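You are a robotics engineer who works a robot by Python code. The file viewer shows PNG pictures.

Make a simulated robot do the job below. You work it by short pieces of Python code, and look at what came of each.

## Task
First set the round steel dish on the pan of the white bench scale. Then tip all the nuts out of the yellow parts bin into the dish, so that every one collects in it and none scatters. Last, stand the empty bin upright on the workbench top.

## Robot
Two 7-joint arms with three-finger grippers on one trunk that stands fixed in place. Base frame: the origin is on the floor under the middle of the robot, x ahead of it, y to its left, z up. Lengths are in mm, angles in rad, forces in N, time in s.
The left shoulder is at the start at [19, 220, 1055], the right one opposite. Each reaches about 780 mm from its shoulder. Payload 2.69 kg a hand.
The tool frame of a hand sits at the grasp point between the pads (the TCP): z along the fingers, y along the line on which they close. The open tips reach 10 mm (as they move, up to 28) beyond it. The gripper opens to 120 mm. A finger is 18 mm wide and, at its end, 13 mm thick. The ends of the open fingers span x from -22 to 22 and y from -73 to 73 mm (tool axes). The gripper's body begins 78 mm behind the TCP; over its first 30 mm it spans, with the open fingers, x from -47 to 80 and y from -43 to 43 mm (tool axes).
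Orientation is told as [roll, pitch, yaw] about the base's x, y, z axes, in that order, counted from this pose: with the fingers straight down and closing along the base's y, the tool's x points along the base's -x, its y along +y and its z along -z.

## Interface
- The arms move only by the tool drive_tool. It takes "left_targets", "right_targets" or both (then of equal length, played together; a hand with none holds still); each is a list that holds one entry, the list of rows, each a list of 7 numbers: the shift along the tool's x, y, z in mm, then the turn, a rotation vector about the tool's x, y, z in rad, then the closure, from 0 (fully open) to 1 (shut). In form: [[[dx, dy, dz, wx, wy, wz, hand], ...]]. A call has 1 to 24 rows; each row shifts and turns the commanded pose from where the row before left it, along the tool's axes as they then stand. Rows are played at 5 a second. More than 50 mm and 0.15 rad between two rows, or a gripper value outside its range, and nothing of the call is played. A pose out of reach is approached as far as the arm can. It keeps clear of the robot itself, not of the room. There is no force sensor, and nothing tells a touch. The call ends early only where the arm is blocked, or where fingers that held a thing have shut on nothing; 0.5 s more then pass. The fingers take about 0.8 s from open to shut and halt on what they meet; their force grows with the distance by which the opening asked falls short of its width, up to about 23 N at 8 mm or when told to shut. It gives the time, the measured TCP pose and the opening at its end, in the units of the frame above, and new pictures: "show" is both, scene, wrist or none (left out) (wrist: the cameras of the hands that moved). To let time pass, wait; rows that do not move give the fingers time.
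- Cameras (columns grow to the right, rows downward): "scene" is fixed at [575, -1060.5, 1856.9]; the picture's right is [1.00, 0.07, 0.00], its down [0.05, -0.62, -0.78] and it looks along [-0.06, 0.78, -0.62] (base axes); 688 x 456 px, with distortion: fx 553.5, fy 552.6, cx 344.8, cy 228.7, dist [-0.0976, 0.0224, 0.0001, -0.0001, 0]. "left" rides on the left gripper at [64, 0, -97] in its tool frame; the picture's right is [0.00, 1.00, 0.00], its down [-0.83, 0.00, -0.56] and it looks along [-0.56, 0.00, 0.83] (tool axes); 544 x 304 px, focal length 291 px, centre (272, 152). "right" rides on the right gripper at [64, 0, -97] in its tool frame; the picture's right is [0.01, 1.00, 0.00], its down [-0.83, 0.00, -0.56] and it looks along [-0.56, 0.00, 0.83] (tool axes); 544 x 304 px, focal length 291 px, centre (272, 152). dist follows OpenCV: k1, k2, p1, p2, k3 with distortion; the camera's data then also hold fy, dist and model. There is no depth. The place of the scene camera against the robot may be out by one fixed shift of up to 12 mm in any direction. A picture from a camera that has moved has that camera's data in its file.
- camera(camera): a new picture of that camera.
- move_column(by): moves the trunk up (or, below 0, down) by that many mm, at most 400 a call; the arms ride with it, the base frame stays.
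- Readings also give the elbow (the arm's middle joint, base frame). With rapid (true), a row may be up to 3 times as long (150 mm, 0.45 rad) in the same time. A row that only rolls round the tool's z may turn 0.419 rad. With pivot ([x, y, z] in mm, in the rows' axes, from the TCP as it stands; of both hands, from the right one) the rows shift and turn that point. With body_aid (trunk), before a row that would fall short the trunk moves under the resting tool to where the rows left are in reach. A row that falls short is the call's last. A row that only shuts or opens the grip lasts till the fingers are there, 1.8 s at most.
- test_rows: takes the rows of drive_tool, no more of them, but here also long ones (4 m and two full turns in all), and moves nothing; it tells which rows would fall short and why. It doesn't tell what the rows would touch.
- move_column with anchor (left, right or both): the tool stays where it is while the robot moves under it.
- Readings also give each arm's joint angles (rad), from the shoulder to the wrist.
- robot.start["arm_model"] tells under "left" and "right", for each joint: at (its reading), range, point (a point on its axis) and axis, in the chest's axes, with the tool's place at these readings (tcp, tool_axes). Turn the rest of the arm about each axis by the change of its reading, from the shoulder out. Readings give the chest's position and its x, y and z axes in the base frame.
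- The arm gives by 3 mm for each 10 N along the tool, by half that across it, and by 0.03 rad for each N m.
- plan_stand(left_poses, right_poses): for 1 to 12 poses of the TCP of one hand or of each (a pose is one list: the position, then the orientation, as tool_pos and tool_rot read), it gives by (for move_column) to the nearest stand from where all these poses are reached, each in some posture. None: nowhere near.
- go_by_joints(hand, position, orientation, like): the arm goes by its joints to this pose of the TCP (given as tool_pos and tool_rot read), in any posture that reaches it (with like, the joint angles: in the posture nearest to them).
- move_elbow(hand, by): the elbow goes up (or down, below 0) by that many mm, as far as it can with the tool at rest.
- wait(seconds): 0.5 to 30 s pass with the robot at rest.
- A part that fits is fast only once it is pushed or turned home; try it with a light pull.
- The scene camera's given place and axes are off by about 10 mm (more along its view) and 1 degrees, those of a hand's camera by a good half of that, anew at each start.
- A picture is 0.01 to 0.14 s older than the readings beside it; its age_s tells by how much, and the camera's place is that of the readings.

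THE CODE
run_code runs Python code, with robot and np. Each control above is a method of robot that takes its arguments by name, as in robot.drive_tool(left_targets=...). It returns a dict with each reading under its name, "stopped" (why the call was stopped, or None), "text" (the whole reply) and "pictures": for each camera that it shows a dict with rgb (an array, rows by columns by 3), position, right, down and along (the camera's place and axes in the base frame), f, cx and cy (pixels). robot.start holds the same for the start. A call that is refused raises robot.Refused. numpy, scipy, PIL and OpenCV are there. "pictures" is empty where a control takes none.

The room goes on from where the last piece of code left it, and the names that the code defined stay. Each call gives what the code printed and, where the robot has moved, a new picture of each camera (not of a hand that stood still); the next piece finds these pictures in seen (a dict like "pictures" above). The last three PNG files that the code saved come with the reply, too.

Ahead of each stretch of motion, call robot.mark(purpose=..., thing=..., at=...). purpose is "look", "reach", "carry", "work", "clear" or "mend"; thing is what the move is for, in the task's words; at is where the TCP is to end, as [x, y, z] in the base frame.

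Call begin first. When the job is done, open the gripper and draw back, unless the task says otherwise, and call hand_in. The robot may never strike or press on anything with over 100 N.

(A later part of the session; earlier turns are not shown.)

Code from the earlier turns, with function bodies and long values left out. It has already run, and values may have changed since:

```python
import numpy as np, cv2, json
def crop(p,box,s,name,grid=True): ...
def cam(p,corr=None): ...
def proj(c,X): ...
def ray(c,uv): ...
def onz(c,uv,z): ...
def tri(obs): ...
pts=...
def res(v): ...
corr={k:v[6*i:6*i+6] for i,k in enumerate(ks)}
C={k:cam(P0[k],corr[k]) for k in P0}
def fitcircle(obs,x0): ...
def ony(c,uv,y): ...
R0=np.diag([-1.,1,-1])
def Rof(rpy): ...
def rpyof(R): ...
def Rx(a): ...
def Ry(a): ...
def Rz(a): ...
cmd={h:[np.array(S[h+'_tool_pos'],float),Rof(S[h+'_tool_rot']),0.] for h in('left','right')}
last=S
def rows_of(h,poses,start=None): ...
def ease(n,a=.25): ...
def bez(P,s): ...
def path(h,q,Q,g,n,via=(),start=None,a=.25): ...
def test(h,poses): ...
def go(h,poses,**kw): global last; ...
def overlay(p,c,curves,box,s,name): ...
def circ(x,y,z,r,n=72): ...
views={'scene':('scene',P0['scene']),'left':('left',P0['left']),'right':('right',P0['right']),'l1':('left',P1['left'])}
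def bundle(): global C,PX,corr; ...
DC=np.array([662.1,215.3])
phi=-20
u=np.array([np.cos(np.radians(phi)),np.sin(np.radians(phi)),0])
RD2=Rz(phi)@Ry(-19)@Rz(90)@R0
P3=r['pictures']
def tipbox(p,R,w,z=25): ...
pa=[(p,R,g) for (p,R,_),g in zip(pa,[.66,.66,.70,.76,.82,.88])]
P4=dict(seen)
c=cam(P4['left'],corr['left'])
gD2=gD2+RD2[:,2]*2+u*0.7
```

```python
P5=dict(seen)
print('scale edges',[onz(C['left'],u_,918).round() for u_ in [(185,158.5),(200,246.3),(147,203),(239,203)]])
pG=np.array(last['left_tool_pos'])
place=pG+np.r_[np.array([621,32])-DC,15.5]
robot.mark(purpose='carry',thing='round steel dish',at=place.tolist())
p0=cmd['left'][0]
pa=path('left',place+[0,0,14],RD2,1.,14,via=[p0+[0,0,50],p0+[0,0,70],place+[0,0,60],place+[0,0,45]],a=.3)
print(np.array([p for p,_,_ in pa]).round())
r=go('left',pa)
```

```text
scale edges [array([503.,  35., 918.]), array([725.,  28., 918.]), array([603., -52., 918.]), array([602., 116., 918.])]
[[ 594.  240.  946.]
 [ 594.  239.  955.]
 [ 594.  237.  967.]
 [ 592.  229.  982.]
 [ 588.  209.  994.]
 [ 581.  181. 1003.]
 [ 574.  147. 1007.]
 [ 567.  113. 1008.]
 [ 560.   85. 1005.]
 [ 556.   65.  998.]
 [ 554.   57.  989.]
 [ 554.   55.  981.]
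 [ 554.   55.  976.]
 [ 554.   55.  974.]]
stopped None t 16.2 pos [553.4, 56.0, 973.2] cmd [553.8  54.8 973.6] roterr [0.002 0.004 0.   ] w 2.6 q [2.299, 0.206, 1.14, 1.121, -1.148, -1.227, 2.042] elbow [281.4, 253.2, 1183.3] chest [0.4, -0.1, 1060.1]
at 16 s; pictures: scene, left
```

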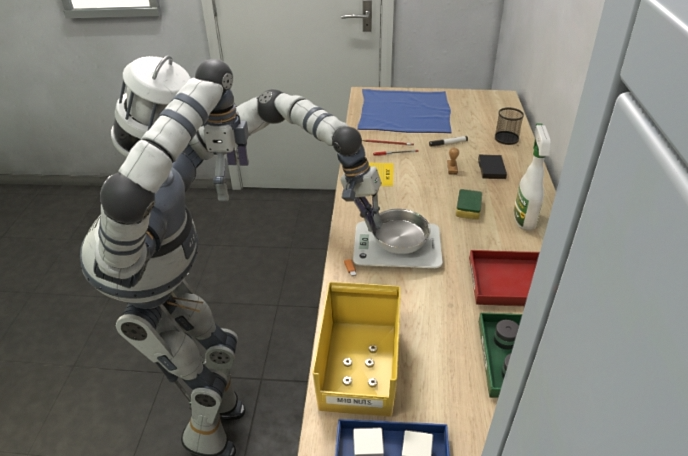

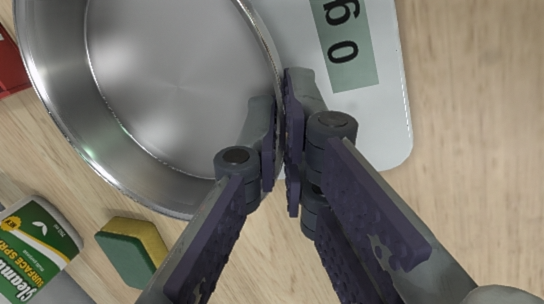

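```python
P6=dict(seen)
crop(P5['left'],(0,0,300,230),4,'a.png');crop(P6['left'],(0,0,420,230),4,'b.png');crop(P4['left'],(0,0,300,230),4,'c.png')
```

```text
at 16 s; pictures: a.png, b.png, c.png
```

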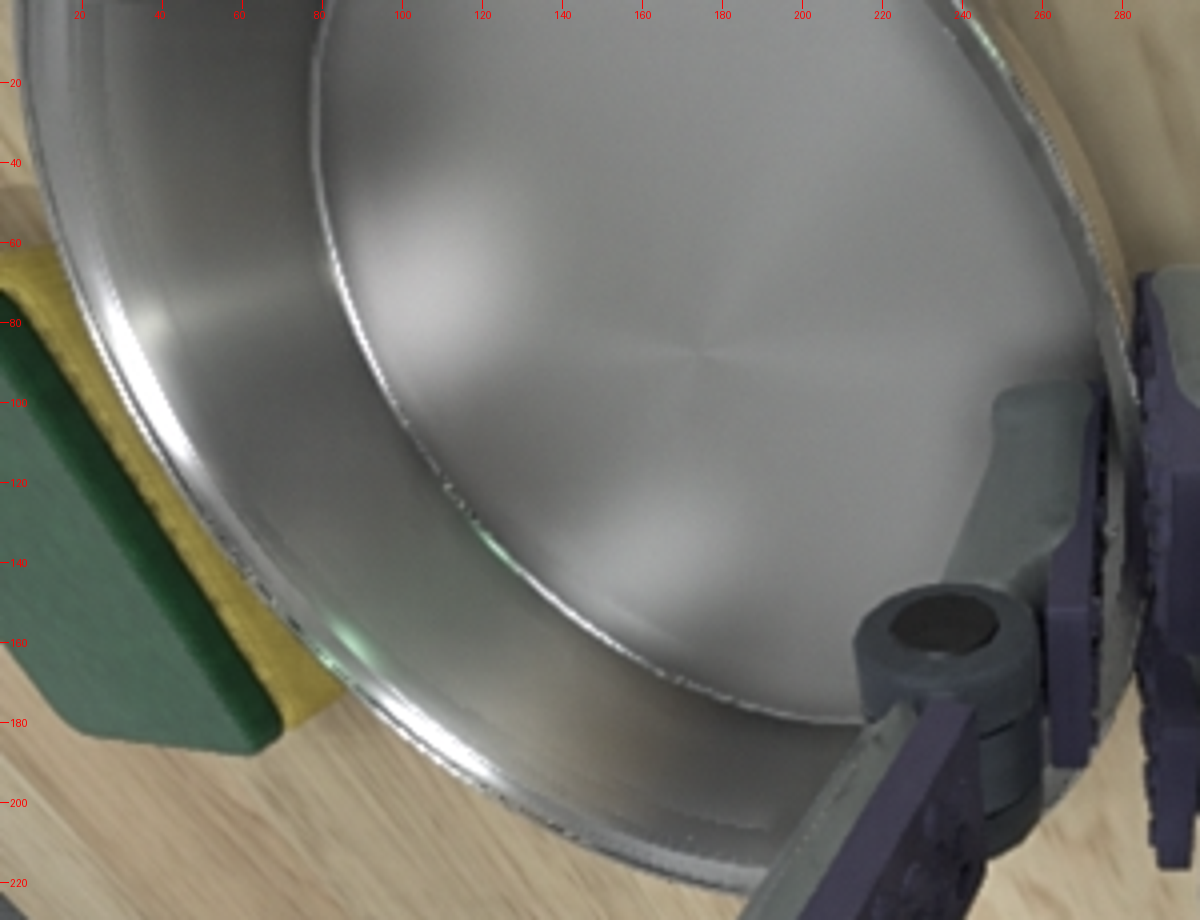

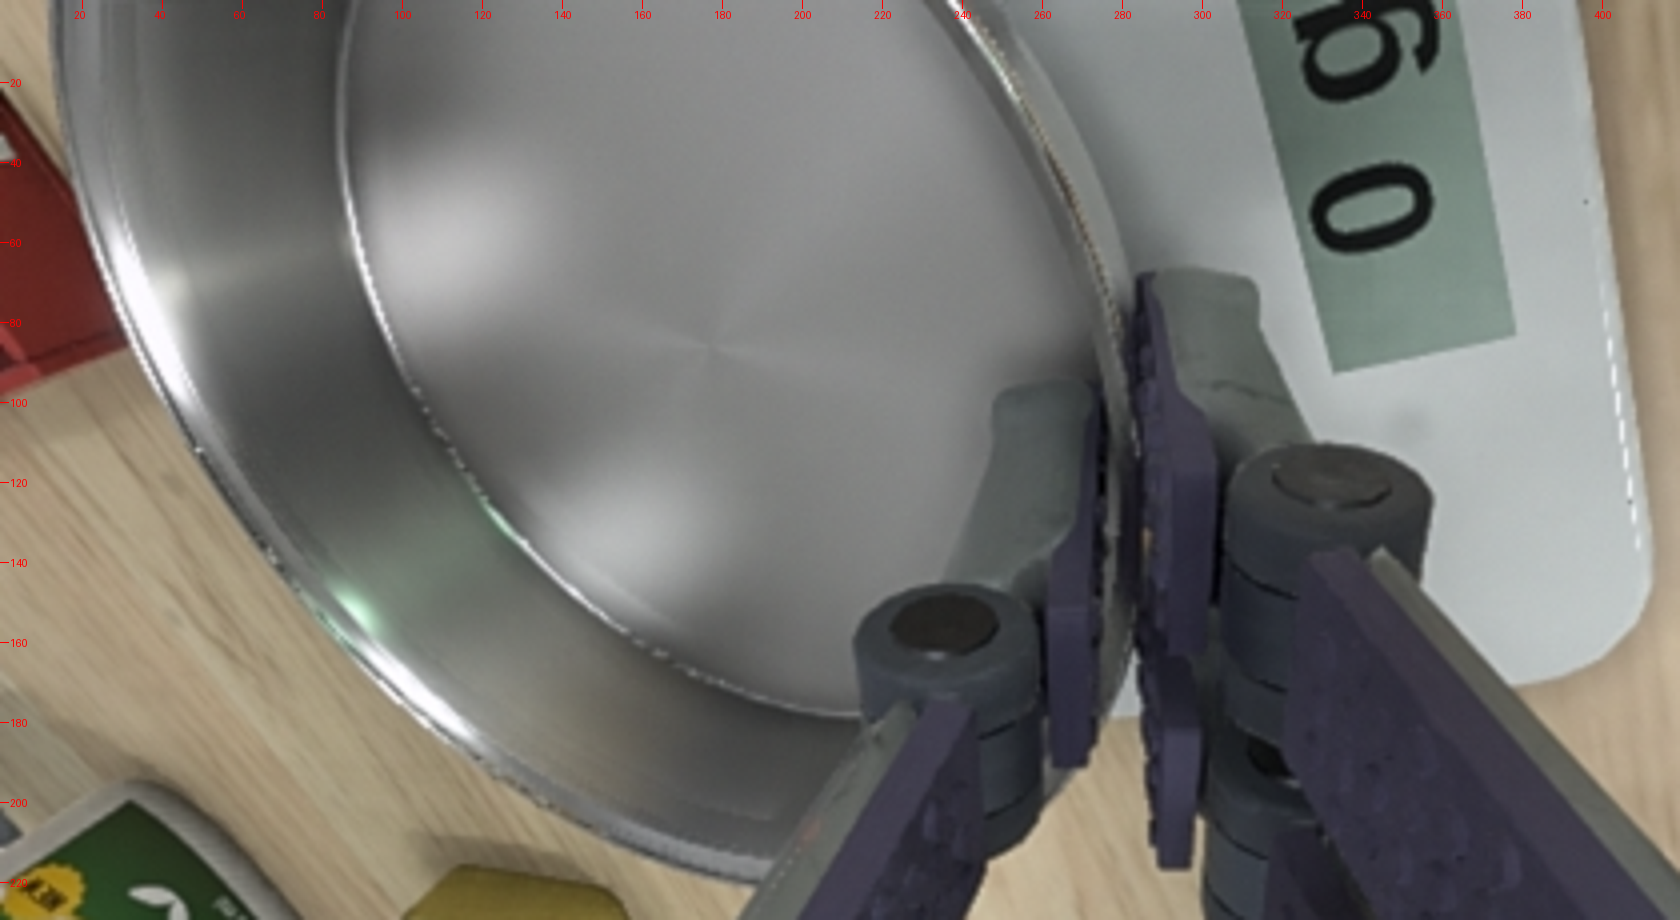

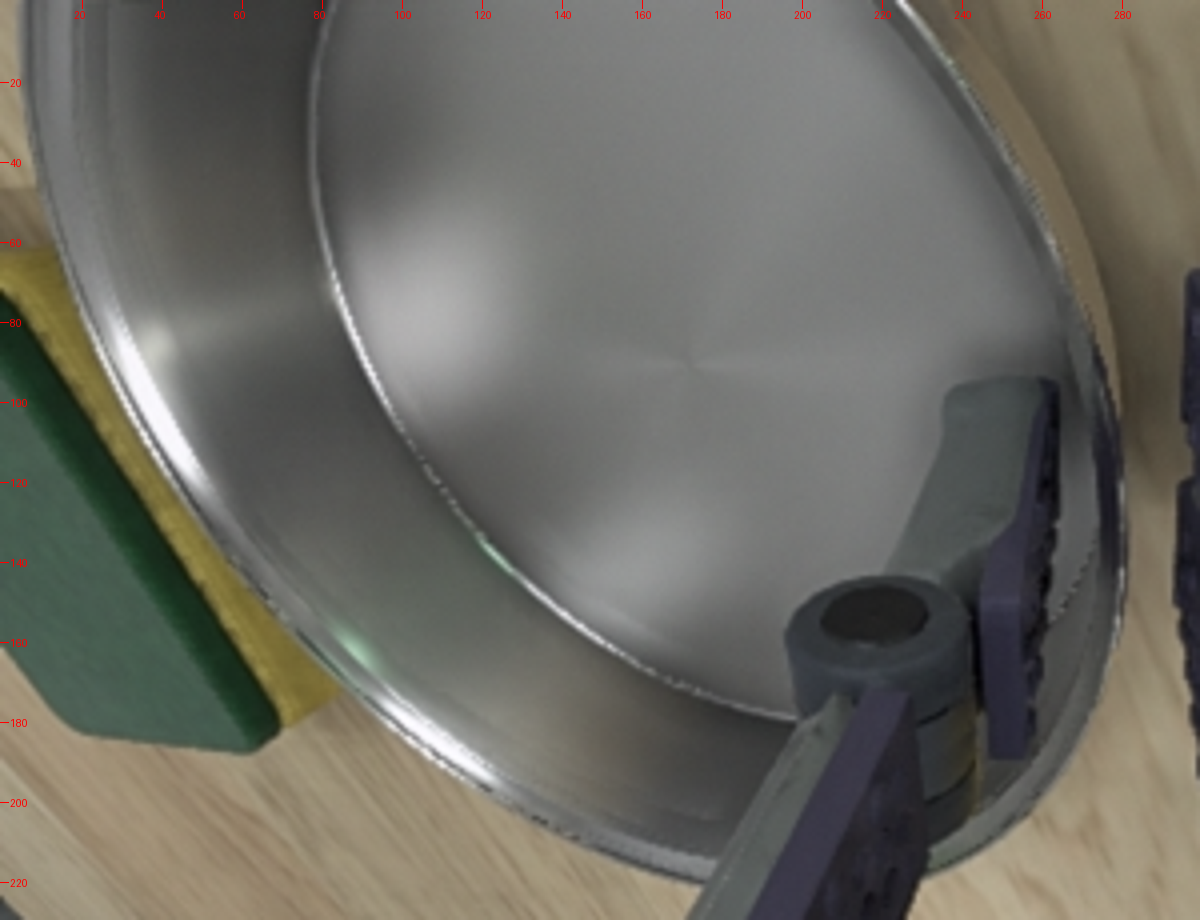

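```python
RD3=Rz(phi)@Ry(-20)@Rz(90)@R0
place=place+[1,-.5,-1.5]
robot.mark(purpose='carry',thing='round steel dish',at=place.tolist())
r=go('left',path('left',place,RD3,1.,5))
```

```text
stopped None t 17.4 pos [554.0, 55.1, 960.5] cmd [554.8  54.3 958.1] roterr [-0.008 -0.012 -0.001] w 2.6 q [2.293, 0.234, 1.115, 1.194, -1.18, -1.148, 2.086] elbow [281.4, 263.6, 1181.0] chest [0.1, 0.3, 1059.0]
at 17 s; pictures: scene, left
```

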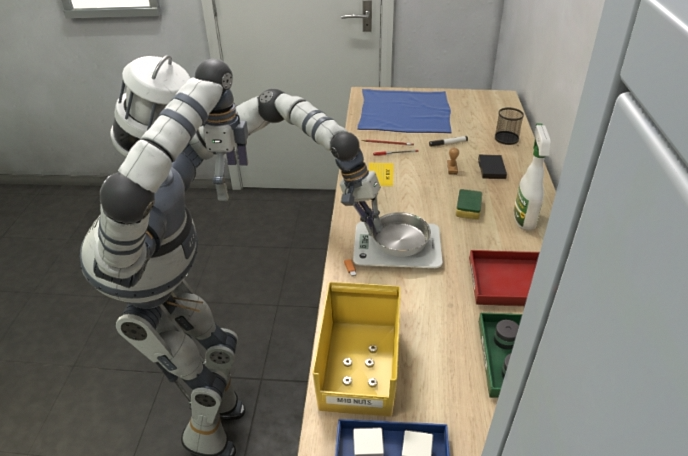

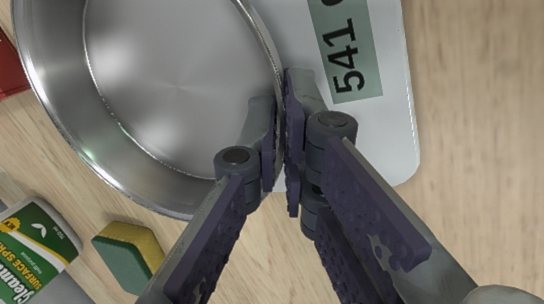

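```python
park=np.array([385,175,1105.]); RP=Rz(-28)@Ry(-20)@R0
p0=cmd['left'][0]+[0,0,1.5]
pa=[(p0,RD3,.85),(p0,RD3,.75)]
p1=p0-RD3[:,2]*45
pa+=[(p0-RD3[:,2]*d,RD3,.75) for d in (8,25,45)]
n=15
for s in ease(n,.15):
    pa.append((bez([p1,p1-RD3[:,2]*80,park],s),Rz(phi-8*s)@Ry(-20)@Rz(90*(1-s))@R0,.75*(1-s)))
test('left',pa)
robot.mark(purpose='clear',thing='round steel dish',at=park.tolist())
r=go('left',pa)
```

```text
max step 24.0 0.133
every row is in reach
stopped None t 22.3 pos [385.9, 174.5, 1104.2] cmd [ 385.  175. 1105.] roterr [ 0.002 -0.004 -0.002] w 118.1 q [2.597, 0.824, 1.457, 1.798, -1.11, -1.599, 0.527] elbow [173.2, 414.7, 1208.8] chest [-0.6, 0.2, 1060.3]
at 22 s; pictures: scene, left
```

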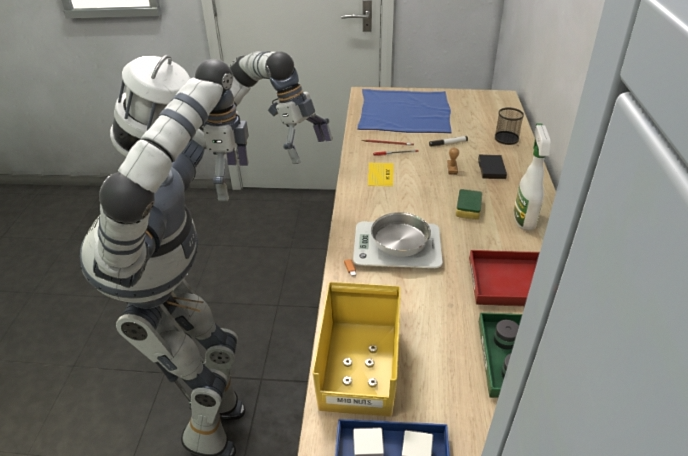

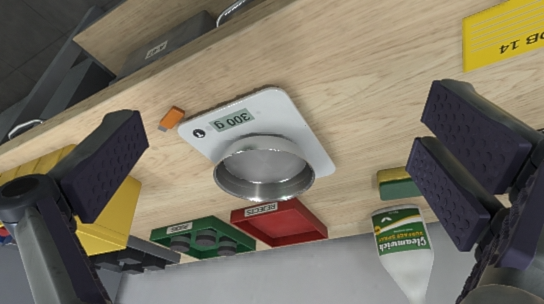

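```python
P7=dict(seen)
def avg(camn,n=8):
    ps=[robot.camera(camera=camn)['pictures'][camn] for _ in range(n)]
    p=dict(ps[-1]); p['rgb']=np.mean([q['rgb'] for q in ps],0).round().astype(np.uint8); return p
crop(P7['left'],(170,80,350,220),7,'a.png')
crop(P7['scene'],(345,200,455,280),11,'b.png')
print('bin top front',[onz(C['scene'],u_,1023).round() for u_ in [(312.7,373),(318,373.3),(389.8,379),(396,379.5)]])
print('bin bottom',[onz(C['scene'],u_,902).round() for u_ in [(318,410),(391.5,415.8),(332.5,322),(393.5,325)]],[onz(C['right'],u_,902).round() for u_ in [(66,155.5),(202.5,158.7),(210,216)]])
print('near top',[onz(C['right'],u_,1023).round() for u_ in [(110,209),(180,210.7),(66,274.7),(190,276)]],[onz(C['scene'],u_,1023).round() for u_ in [(321,327)]])
print('ribs',[onz(C['right'],u_,1005).round() for u_ in [(130.5,202.5),(174,203.3)]])
print('lip',ony(C['scene'],(319.8,390.7),-461),ony(C['scene'],(388,396.6),-465))
```

```text
bin top front [array([ 463., -460., 1023.]), array([ 472., -460., 1023.]), array([ 600., -463., 1023.]), array([ 611., -464., 1023.])]
bin bottom [array([ 467., -458.,  902.]), array([ 609., -462.,  902.]), array([ 474., -233.,  902.]), array([ 610., -233.,  902.])] [array([ 464., -455.,  902.]), array([ 472., -230.,  902.]), array([ 607., -233.,  902.])]
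near top [array([ 467., -327., 1023.]), array([ 470., -235., 1023.]), array([ 612., -442., 1023.]), array([ 616., -245., 1023.])] [array([ 466., -352., 1023.])]
ribs [array([ 472., -309., 1005.]), array([ 474., -249., 1005.])]
lip [ 473.49120115 -461.          971.16827124] [ 599.17140391 -465.          970.73621018]
at 22 s; pictures: a.png, b.png
```

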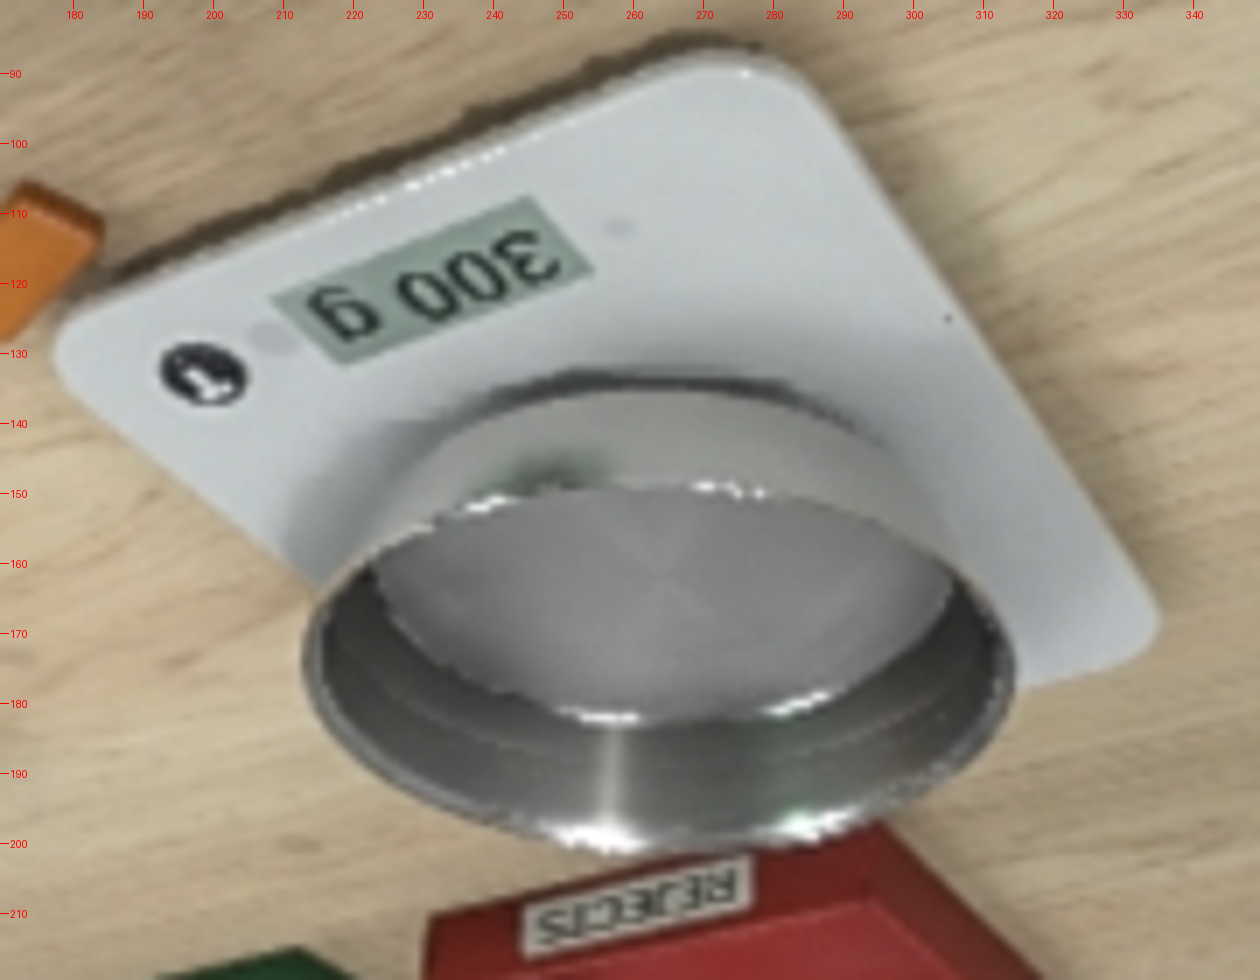

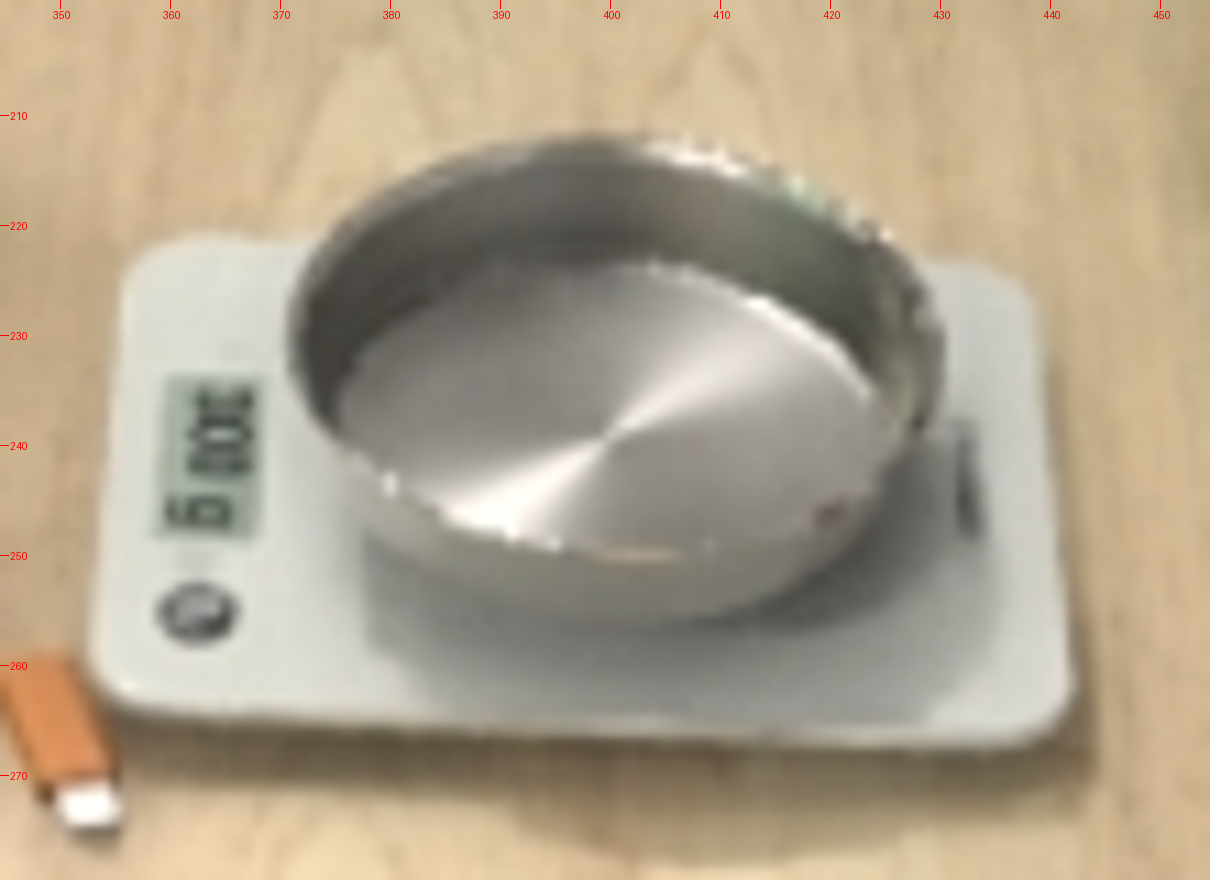

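```python
views['l6']=('left',P6['left']); views['l7']=('left',P7['left']); views['l3']=('left',P3['left'])
pts['d2']['l6']=(378.3,83); pts['d3']['l6']=(332.5,92.7); pts['dishc2']['l3']=(192,66)
for n,uv in dict(d1=(207.8,121.8),d2=(245,107.3),d3=(254.5,118),d4=(218.2,131.8),btn=(198.5,132.8)).items(): pts[n]['l7']=uv
pts['dishc3']=dict(l7=(264,162.5),scene=(400,239.1))
bundle()
rim7=[(212.5,174),(215,165),(222,158.5),(231,154),(242,150.6),(256,148.7),(271,148.5),(286,151),(298,156),(309,164),(314.5,175),(311,186),(300,194),(286,199),(270,201.7),(255,201.6),(240,198.6),(226,193),(216,184)]
rimS3=[(370.5,230),(373,223),(380,216.3),(390,212.5),(400,211.6),(411,213),(421,218),(428,225),(430.3,232),(427.5,240),(420,246),(410,249.6),(400,250.3),(390,248.3),(380,244),(373,237.5)]
D3,e=fitcircle([(C['l7'],rim7),(C['scene'],rimS3)],[620,32,957,75]);print(D3,e)
# bin frame: origin lip centre
RB0=Rz(-1.6); lip0=np.array([536.7,-462,971.])
a_=28
RG=RB0@Rx(-a_)@Rz(-90)@R0
gB=lip0+RB0@np.array([-72.5,117,34])
print(RG.round(2),gB)
def tcp_of(lip,RB): return lip+RB@(RB0.T@(gB-lip0)), RB@RB0.T@RG
def pourpose(th,yaw,ds=20,m=7):
    c=np.cos(np.radians(th)); lip=np.r_[D3[:2],D3[2]+m+max(-52*c,68*c)]+Rz(yaw)@[0,ds,0]
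    return lip,Rz(yaw)@Rx(th)
for yaw in (-10,-20,-30):
    pa=[(gB+[0,20,75],RG,.7),(gB,RG,.7),(gB+[0,0,70],RG,.7)]
    q,Q=tcp_of(lip0,Rz(yaw/2)@Rx(45)); pa.append((np.array([500,-170,1115]),Q,.7))
    for th in (85,100,115,130,140):
        pa.append((*tcp_of(*pourpose(th,yaw)),.7))
    print(yaw,[p.round().tolist() for p,_,_ in pa[4:]],[np.linalg.norm(p-220*R[:,2]-[19,-220,1055]).round() for p,R,_ in pa]); test('right',pa)
```

```text
16.520824732857392 {'scene': [1.4673, 4.532, 16.6216, -0.0122, -0.011, 0.0075], 'left': [-3.2356, 1.875, -0.3316, -0.0057, -0.0048, -0.0038], 'right': [-1.6708, -3.5592, -0.6041, -0.0014, -0.0017, 0.0044]}
d1 [518.    1.  916.9] 0.2
d2 [518.   60.1 916.9] 0.4
d3 [541.7  60.  917. ] 0.4
d4 [5.418e+02 9.000e-01 9.169e+02] 0.3
btn [530.  -24.6 917. ] 0.2
spot [603.3  78.1 916.9] 0.2
logo [707.7  33.8 916.7] 1.2
red [ 7.955e+02 -8.000e-01  9.281e+02] 0.7
dishc [578.9 220.  912.2] 0.2
binRL [ 470.1 -227.8 1021.3] 0.2
binRR [ 616.6 -231.7 1022.5] 0.1
binFLb [ 466.4 -457.9  898.4] 0.1
card [602.8 432.6 902.3] 0.2
usb [482.9 -32.6 906.3] 0.3
dishc2 [662.1 214.3 912.6] 0.3
cardB [527.3 306.2 902. ] 0.0
redB [7.942e+02 3.000e-01 9.011e+02] 0.3
dishc3 [622.5  28.3 929.9] 0.0
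[621.84719391  28.61662887 959.26376144  75.2998853 ] 0.7523215503831864
[[ 0.02  1.   -0.01]
 [ 0.88 -0.03 -0.47]
 [-0.47 -0.   -0.88]] [ 467.49509839 -343.02129773 1005.        ]
-10 [[550.0, 38.0, 1092.0], [545.0, 8.0, 1085.0], [540.0, -18.0, 1080.0], [536.0, -39.0, 1067.0], [535.0, -49.0, 1055.0]] [np.float64(502.0), np.float64(474.0), np.float64(500.0), np.float64(547.0), np.float64(528.0), np.float64(499.0), np.float64(484.0), np.float64(482.0), np.float64(488.0)]
max step 321.6 1.653
every row is in reach
-20 [[552.0, 50.0, 1092.0], [542.0, 22.0, 1085.0], [533.0, -3.0, 1080.0], [526.0, -23.0, 1067.0], [522.0, -33.0, 1055.0]] [np.float64(502.0), np.float64(474.0), np.float64(500.0), np.float64(542.0), np.float64(505.0), np.float64(464.0), np.float64(441.0), np.float64(435.0), np.float64(441.0)]
max step 321.6 1.653
every row is in reach
-30 [[557.0, 62.0, 1092.0], [542.0, 36.0, 1085.0], [529.0, 13.0, 1080.0], [518.0, -5.0, 1067.0], [513.0, -14.0, 1055.0]] [np.float64(502.0), np.float64(474.0), np.float64(500.0), np.float64(537.0), np.float64(488.0), np.float64(436.0), np.float64(404.0), np.float64(394.0), np.float64(402.0)]
max step 321.6 1.653
every row is in reach
at 22 s; pictures: scene
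```

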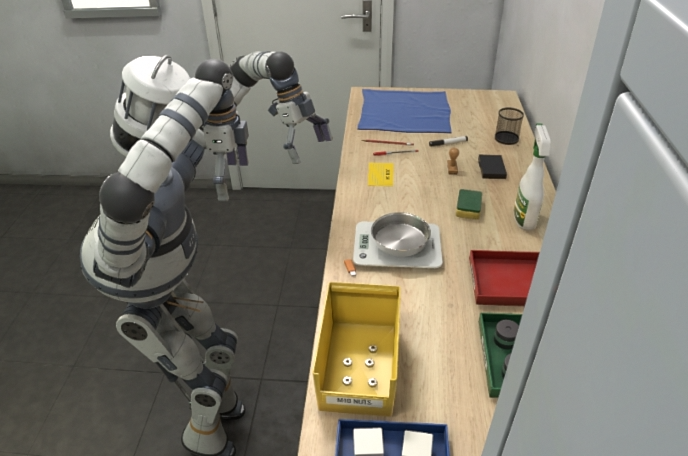

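```python
preB=gB-RG[:,2]*80
pa=path('right',preB,RG,.64,15,via=[preB-RG[:,2]*80])
test('right',pa)
robot.mark(purpose='reach',thing='yellow parts bin',at=gB.tolist())
r=go('right',pa)
```

```text
max step 38.5 0.145
every row is in reach
stopped None t 25.8 pos [467.8, -305.3, 1077.2] cmd [ 468.5 -305.5 1075.6] roterr [ 0.001 -0.004 -0.   ] w 44.2 q [2.651, 0.351, 0.735, 1.152, -1.131, -1.782, 2.002] elbow [221.6, -300.2, 1250.9] chest [0.5, 0.2, 1058.8]
at 26 s; pictures: scene, right
```

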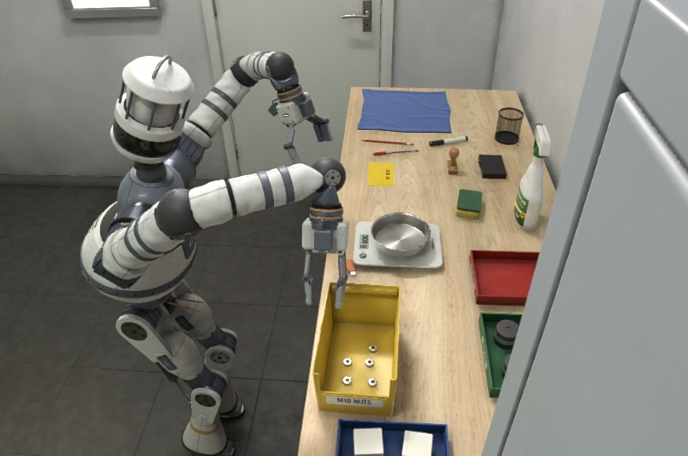

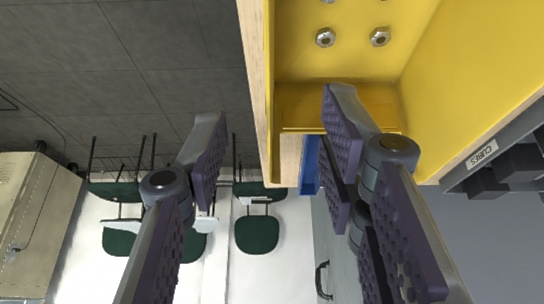

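```python
P8=dict(seen)
def seg(a,b,n=10): return np.linspace(a,b,n)
def binmodel(lip,RB):
    W=74;L=233;H=51;Dp=-69;w=71
    E=[seg([-W,-1,H],[-W,L,H],20),seg([W,-1,H],[W,L,H],20),seg([-W,L,H],[W,L,H]),seg([-63,0,0],[63,0,0]),seg([-63,0,0],[-63,0,H],5),seg([63,0,0],[63,0,H],5),
       seg([-w,0,Dp],[w,0,Dp]),seg([-w,0,Dp],[-w,L-2,Dp],20),seg([w,0,Dp],[w,L-2,Dp],20),seg([-w,L-2,Dp],[w,L-2,Dp]),
       seg([-w,0,Dp],[-W,-1,H]),seg([w,0,Dp],[W,-1,H]),seg([-w,L-2,Dp],[-W,L,H]),seg([w,L-2,Dp],[W,L,H])]
    return lip+np.concatenate(E)@RB.T
c=cam(P8['right'],corr['right'])
overlay(P8['right'],c,[binmodel(lip0,RB0)],(230,0,480,210),6,'a.png')
```

```text
at 26 s; pictures: a.png
```

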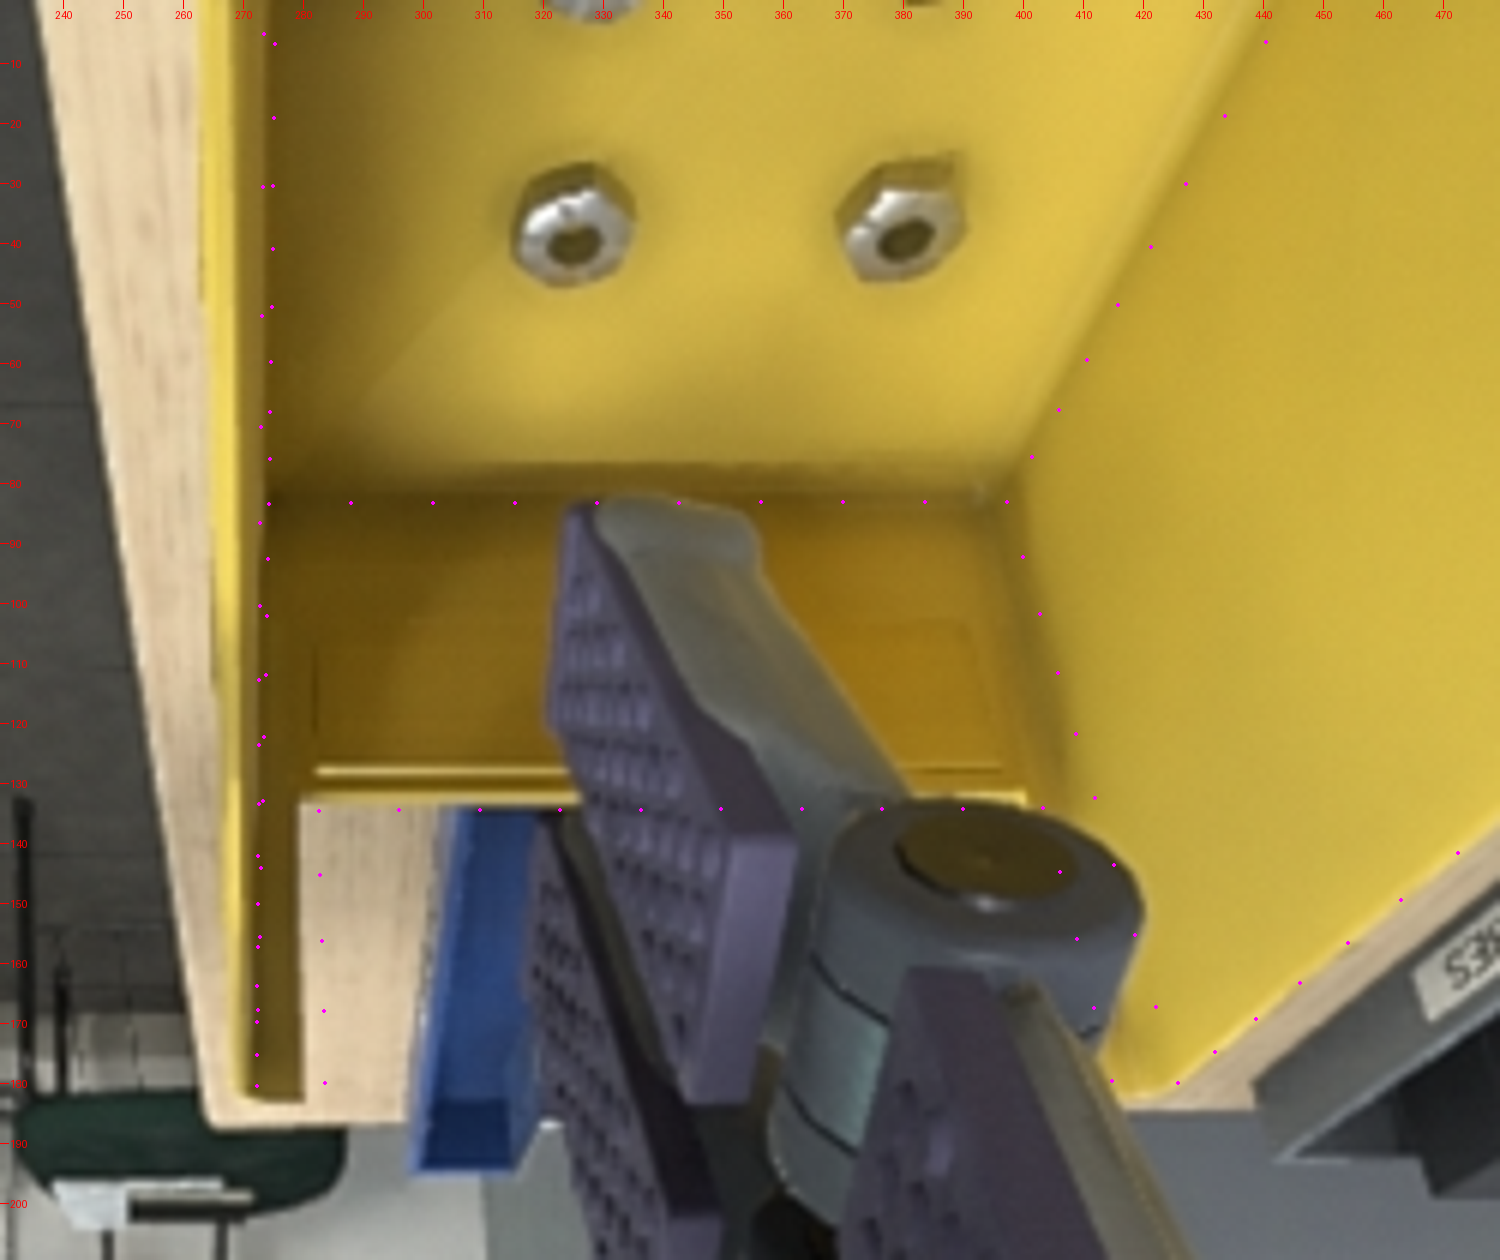

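```python
views['r8']=('right',P8['right'])
pts['lipL']=dict(r8=(279.3,133),scene=(319.8,390.7)); pts['lipR']=dict(r8=(400.3,132.6),scene=(388,396.6))
pts['hornL']=dict(r8=(280.2,182.8),scene=(318,373)); pts['hornR']=dict(r8=(424.5,181),scene=(395.6,379.3))
pts['n1']=dict(r8=(325,40),scene=(346.6,379.4)); pts['n2']=dict(r8=(380,39.2),scene=(372.2,381))
bundle()
print([onz(C['r8'],u_,1022).round(1) for u_ in [(262.3,0),(268.3,0),(265,100),(269.2,100),(266.8,150),(270,150)]])
print([onz(C['r8'],u_,1022).round(1) for u_ in [(479,136),(440,167.5)]],[onz(C['r8'],u_,904).round(1) for u_ in [(273.3,0),(274.3,80),(438,0),(398,80),(340,82)]])
```

```text
18.135408802998363 {'scene': [1.6198, 3.3146, 14.7783, -0.0123, -0.0114, 0.0107], 'left': [-3.0568, 2.2446, -0.853, -0.0056, -0.0054, -0.0024], 'right': [0.0262, -3.9333, -0.7782, -0.0016, -0.0034, 0.0077]}
d1 [517.5   1.3 917.6] 0.3
d2 [517.6  60.3 917.6] 0.5
d3 [541.3  60.2 917.7] 0.4
d4 [541.3   1.2 917.6] 0.3
btn [529.4 -24.3 917.7] 0.3
spot [602.9  78.1 917.6] 0.2
logo [707.2  33.6 917.5] 1.1
red [795.1  -1.3 928.6] 0.7
dishc [578.7 220.  913.1] 0.2
binRL [ 469.  -226.9 1021.6] 0.1
binRR [ 615.9 -231.4 1022.7] 0.0
binFLb [ 464.8 -457.2  898.2] 0.1
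card [602.9 432.4 903.3] 0.2
usb [482.1 -32.1 907.2] 0.2
dishc2 [661.6 214.2 913.5] 0.4
cardB [527.2 306.1 903.1] 0.0
redB [ 7.938e+02 -1.000e-01  9.017e+02] 0.3
dishc3 [622.1  28.3 930.6] 0.0
lipL [ 471.8 -460.2  968.6] 0.1
lipR [ 598.5 -464.7  968.5] 0.2
hornL [ 471.5 -460.8 1024.2] 0.1
hornR [ 610.  -464.7 1023.3] 0.2
n1 [ 515.7 -391.3  911.1] 0.2
n2 [ 566.6 -392.2  911.1] 0.4
[array([ 465.3, -273.4, 1022. ]), array([ 467.7, -273.5, 1022. ]), array([ 463.2, -336.6, 1022. ]), array([ 465.7, -336.6, 1022. ]), array([ 461.5, -398.3, 1022. ]), array([ 463.9, -398.4, 1022. ])]
[array([ 614.3, -383.5, 1022. ]), array([ 612., -437., 1022.])] [array([ 468.6, -354.6,  904. ]), array([ 467.3, -451.5,  904. ]), array([ 606. , -359.4,  904. ]), array([ 606.9, -456.7,  904. ]), array([ 541.9, -457.6,  904. ])]
at 26 s; pictures: none, as the robot has not moved
```

```python
RB0=Rz(-1.75); lip0=np.array([535.2,-461.3,968.6])
def binmodel(lip,RB):
    W=74;L=232;H=54.5;Dp=-64.5;w=69.5
    E=[seg([-W,-1,H],[-W,L,H],20),seg([W,-1,H],[W,L,H],20),seg([-W,L,H],[W,L,H]),seg([-63,0,0],[63,0,0]),seg([-63.5,0,0],[-63.5,0,H],5),seg([63.5,0,0],[63.5,0,H],5),
       seg([-w,3,Dp],[w,3,Dp]),seg([-w,3,Dp],[-w,L-4,Dp],20),seg([w,3,Dp],[w,L-4,Dp],20),seg([-w,L-4,Dp],[w,L-4,Dp]),
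       seg([-w,3,Dp],[-W,-1,H]),seg([w,3,Dp],[W,-1,H]),seg([-w,L-4,Dp],[-W,L,H]),seg([w,L-4,Dp],[W,L,H])]
    return lip+np.concatenate(E)@RB.T
RG=RB0@Ry(-1.5)@Rx(-a_)@Rz(-90)@R0
gB=np.array([465.3,-344,1003.])
robot.mark(purpose='reach',thing='yellow parts bin',at=gB.tolist())
pa=path('right',gB,RG,.66,7)
pa=[(p,R,g) for (p,R,_),g in zip(pa,[.64,.64,.64,.70,.76,.82,.88])]
pa+=[(gB,RG,.92),(gB,RG,.96),(gB,RG,1.)]
r=go('right',pa)
```

```text
stopped None t 30.1 pos [465.9, -344.9, 1004.9] cmd [ 465.3 -344.  1003. ] roterr [-0.003 -0.004  0.002] w 3.1 q [2.628, 0.499, 0.661, 1.393, -1.229, -1.592, 2.119] elbow [216.6, -341.0, 1232.8] chest [0.7, 0.2, 1058.7]
at 30 s; pictures: scene, right
```

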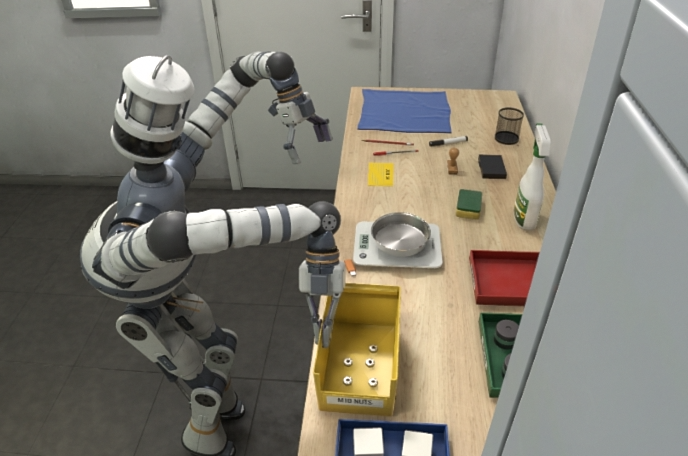

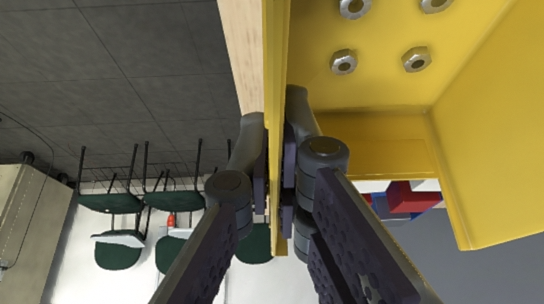

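```python
P9=dict(seen); r9=r
robot.mark(purpose='carry',thing='yellow parts bin',at=[550,38,1095])
p0=cmd['right'][0]
up=p0+[8,20,95]
r=go('right',path('right',up,RG,1.,7,via=[p0+[0,0,55]],a=.35),show='both')
P10=r['pictures']; r10=r
def rel(rr,h='right'): return np.array(rr[h+'_tool_pos']),Rof(rr[h+'_tool_rot'])
p9,R9=rel(r9)
lipT=R9.T@(lip0-p9); RBT=R9.T@RB0
p,R=rel(r10)
overlay(P9['right'],cam(P9['right'],corr['right']),[binmodel(lip0,RB0)],(244,0,544,290),4,'a.png')
overlay(P10['right'],cam(P10['right'],corr['right']),[binmodel(p+R@lipT,R@RBT)],(244,0,544,290),4,'b.png')
```

```text
stopped None t 31.9 pos [473.9, -325.7, 1099.6] cmd [ 473.3 -324.  1098. ] roterr [0.002 0.008 0.004] w 3.1 q [2.662, 0.351, 0.719, 1.052, -1.145, -1.806, 1.906] elbow [220.2, -304.1, 1253.2] chest [0.7, 0.1, 1058.9]
at 32 s; pictures: scene, right, a.png, b.png
```

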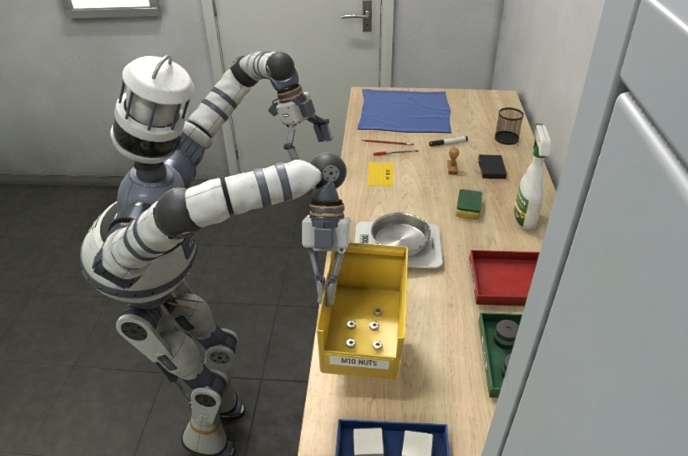

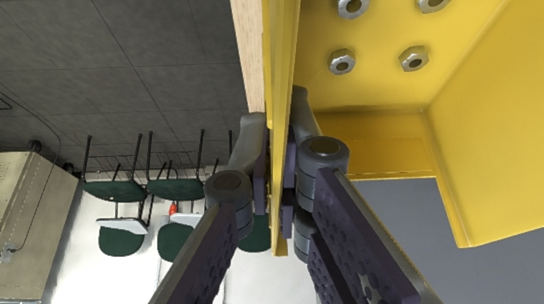

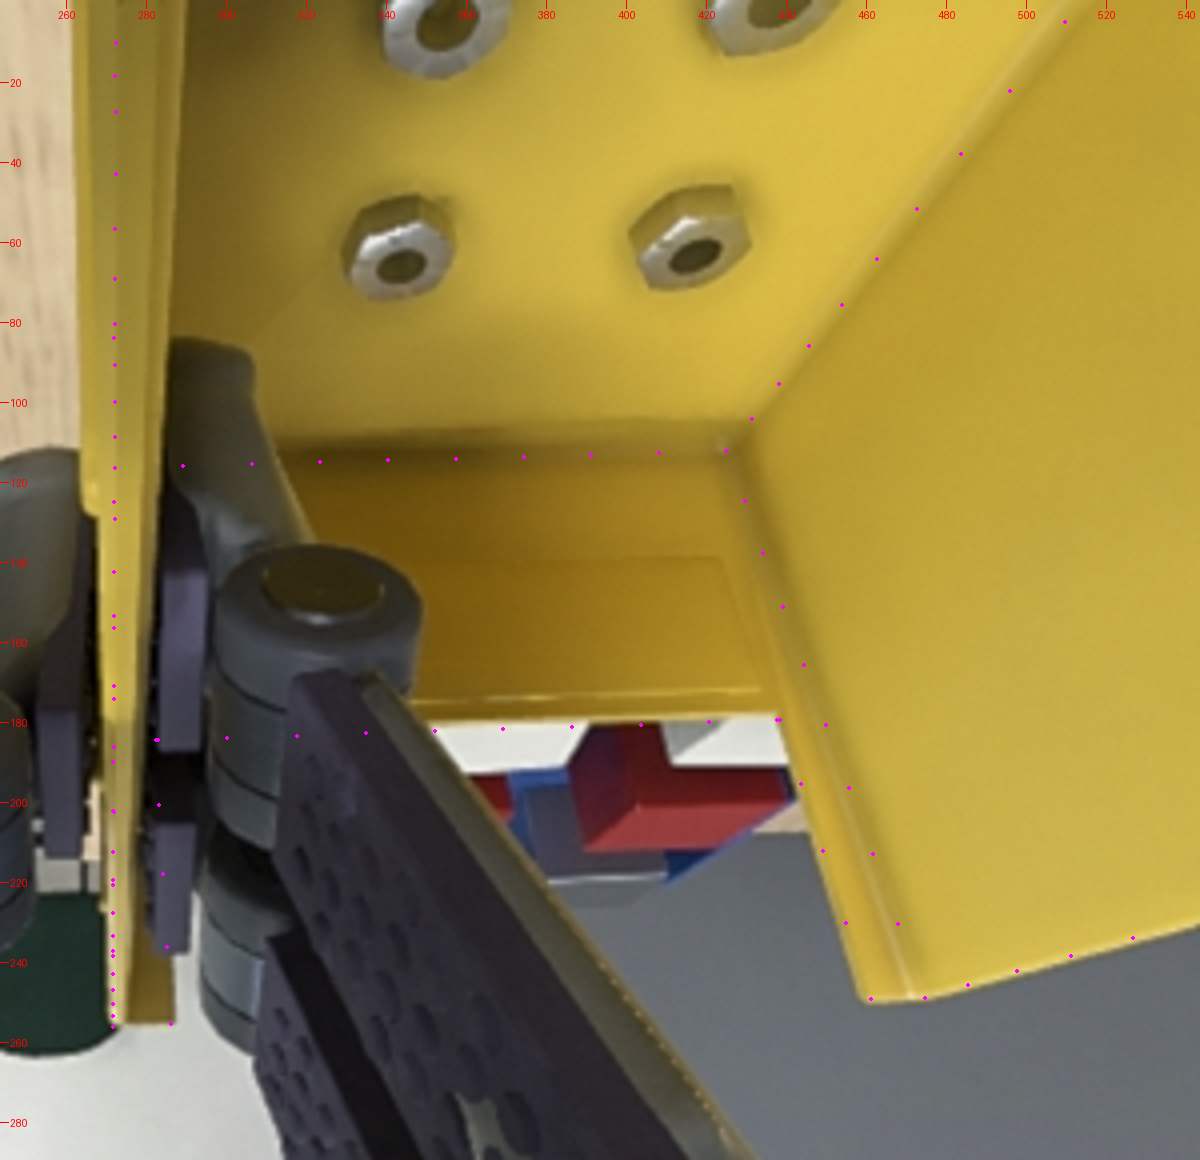

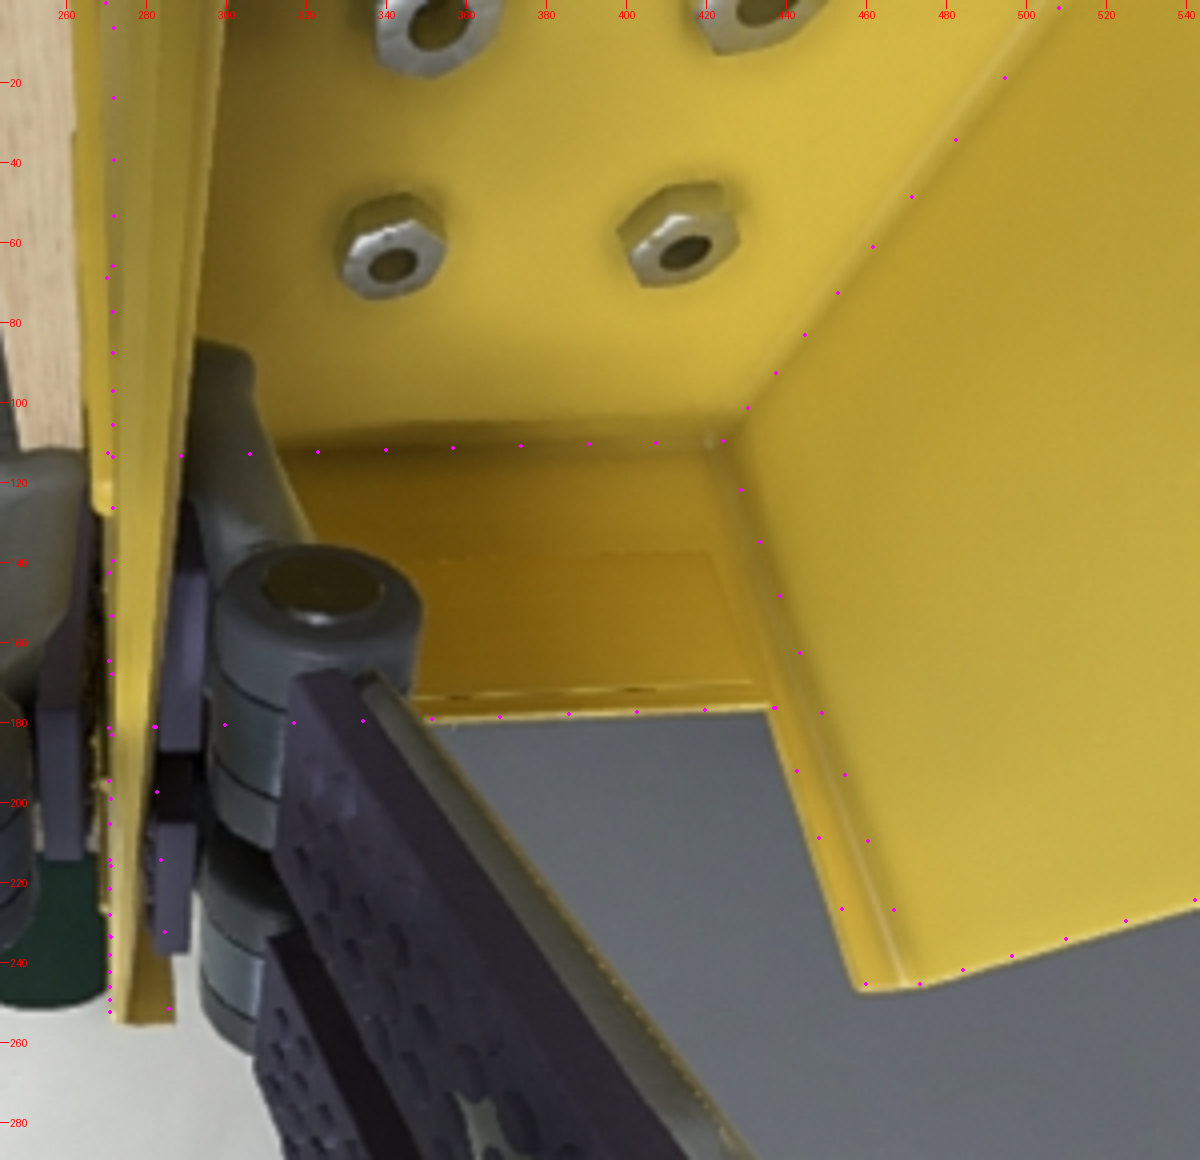

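```python
YAW=-12; D3[:3]=[621.8,28.5,959]
def tcp_of(lip,RB,yaw=YAW,sag=1.3):
    R=RB@RBT.T; p=lip-R@lipT
    return p,Rz(yaw)@Ry(-sag)@Rz(-yaw)@R
def dense_bin():
    W=74;L=232;H=54.5;Dp=-67;w=72
    E=[seg([-w,1,Dp],[w,1,Dp],40),seg([-w,L-2,Dp],[w,L-2,Dp],40),seg([-63,-2.5,0],[63,-2.5,0],40)]
    for s in(-1,1): E+=[seg([s*w,1,Dp],[s*w,L,Dp],60),seg([s*w,1,Dp],[s*W,-2.5,H],50),seg([s*63,-2.5,0],[s*63,-2.5,H],30),seg([s*W,-2,H],[s*W,L,H],60)]
    return np.concatenate(E)
DB=dense_bin()
def clear(lip,RB):
    X=lip+DB@RB.T; rr=np.linalg.norm(X[:,:2]-D3[:2],axis=1)
    d=np.hypot(np.maximum(rr-75,0),np.maximum(X[:,2]-D3[2],0))
    return d.min().round(1),(X[:,2].min()-902).round(1)
def pourpose(th,yaw=YAW,ds=20,m=7):
    c=np.cos(np.radians(th)); lip=np.r_[D3[:2],D3[2]+m+max(-54.5*c+2,67*c)]+Rz(yaw)@[0,ds,0]
    return lip,Rz(yaw)@Rx(th)
pE,RE=tcp_of(*pourpose(82,ds=16,m=16))
p0=cmd['right'][0]; pa=[]
for s in ease(24,.2):
    th=82*s; yaw=-1.75+(YAW+1.75)*s; RB=Rz(yaw)@Rx(th)
    p=bez([p0,p0+[-5,90,25],pE+[-45,-150,35],pE],s)
    lip=p+RB@RBT.T@lipT
    q,Q=tcp_of(lip,RB,yaw,1.3*min(1,s*6)); pa.append((q,Q,1.))
    print(round(th),p.round(),clear(lip,RB),np.linalg.norm(q-220*Q[:,2]-[19,-220,1055]).round())
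test('right',pa)
```

```text
1 [ 473. -322. 1098.] (np.float64(165.9), np.float64(92.1)) 510.0
2 [ 473. -318. 1100.] (np.float64(160.4), np.float64(90.7)) 512.0
4 [ 473. -310. 1102.] (np.float64(152.0), np.float64(88.4)) 514.0
7 [ 473. -299. 1104.] (np.float64(141.6), np.float64(85.5)) 516.0
11 [ 474. -284. 1108.] (np.float64(131.1), np.float64(82.1)) 520.0
16 [ 475. -269. 1111.] (np.float64(123.9), np.float64(78.9)) 523.0
20 [ 477. -253. 1114.] (np.float64(120.9), np.float64(76.1)) 527.0
24 [ 479. -236. 1116.] (np.float64(122.3), np.float64(73.8)) 530.0
28 [ 482. -219. 1119.] (np.float64(126.0), np.float64(71.9)) 533.0
33 [ 485. -201. 1120.] (np.float64(124.8), np.float64(70.4)) 535.0
37 [ 489. -183. 1122.] (np.float64(119.6), np.float64(69.2)) 536.0
41 [ 493. -165. 1123.] (np.float64(110.5), np.float64(68.5)) 537.0
45 [ 497. -145. 1123.] (np.float64(97.8), np.float64(68.1)) 537.0
49 [ 502. -126. 1123.] (np.float64(81.7), np.float64(68.0)) 537.0
54 [ 508. -106. 1123.] (np.float64(59.5), np.float64(68.2)) 535.0
58 [ 513.  -85. 1122.] (np.float64(29.4), np.float64(68.7)) 534.0
62 [ 519.  -64. 1120.] (np.float64(12.4), np.float64(69.4)) 532.0
66 [ 525.  -43. 1117.] (np.float64(13.2), np.float64(70.2)) 530.0
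71 [ 532.  -21. 1114.] (np.float64(14.2), np.float64(71.2)) 528.0
75 [ 538.   -0. 1111.] (np.float64(15.2), np.float64(72.2)) 526.0
78 [ 543.   17. 1107.] (np.float64(16.0), np.float64(73.0)) 525.0
80 [ 547.   29. 1105.] (np.float64(16.5), np.float64(73.5)) 524.0
81 [ 549.   37. 1103.] (np.float64(17.2), np.float64(73.9)) 524.0
82 [ 550.   40. 1102.] (np.float64(18.6), np.float64(74.0)) 524.0
max step 23.0 0.074
every row is in reach
at 32 s; pictures: scene
```

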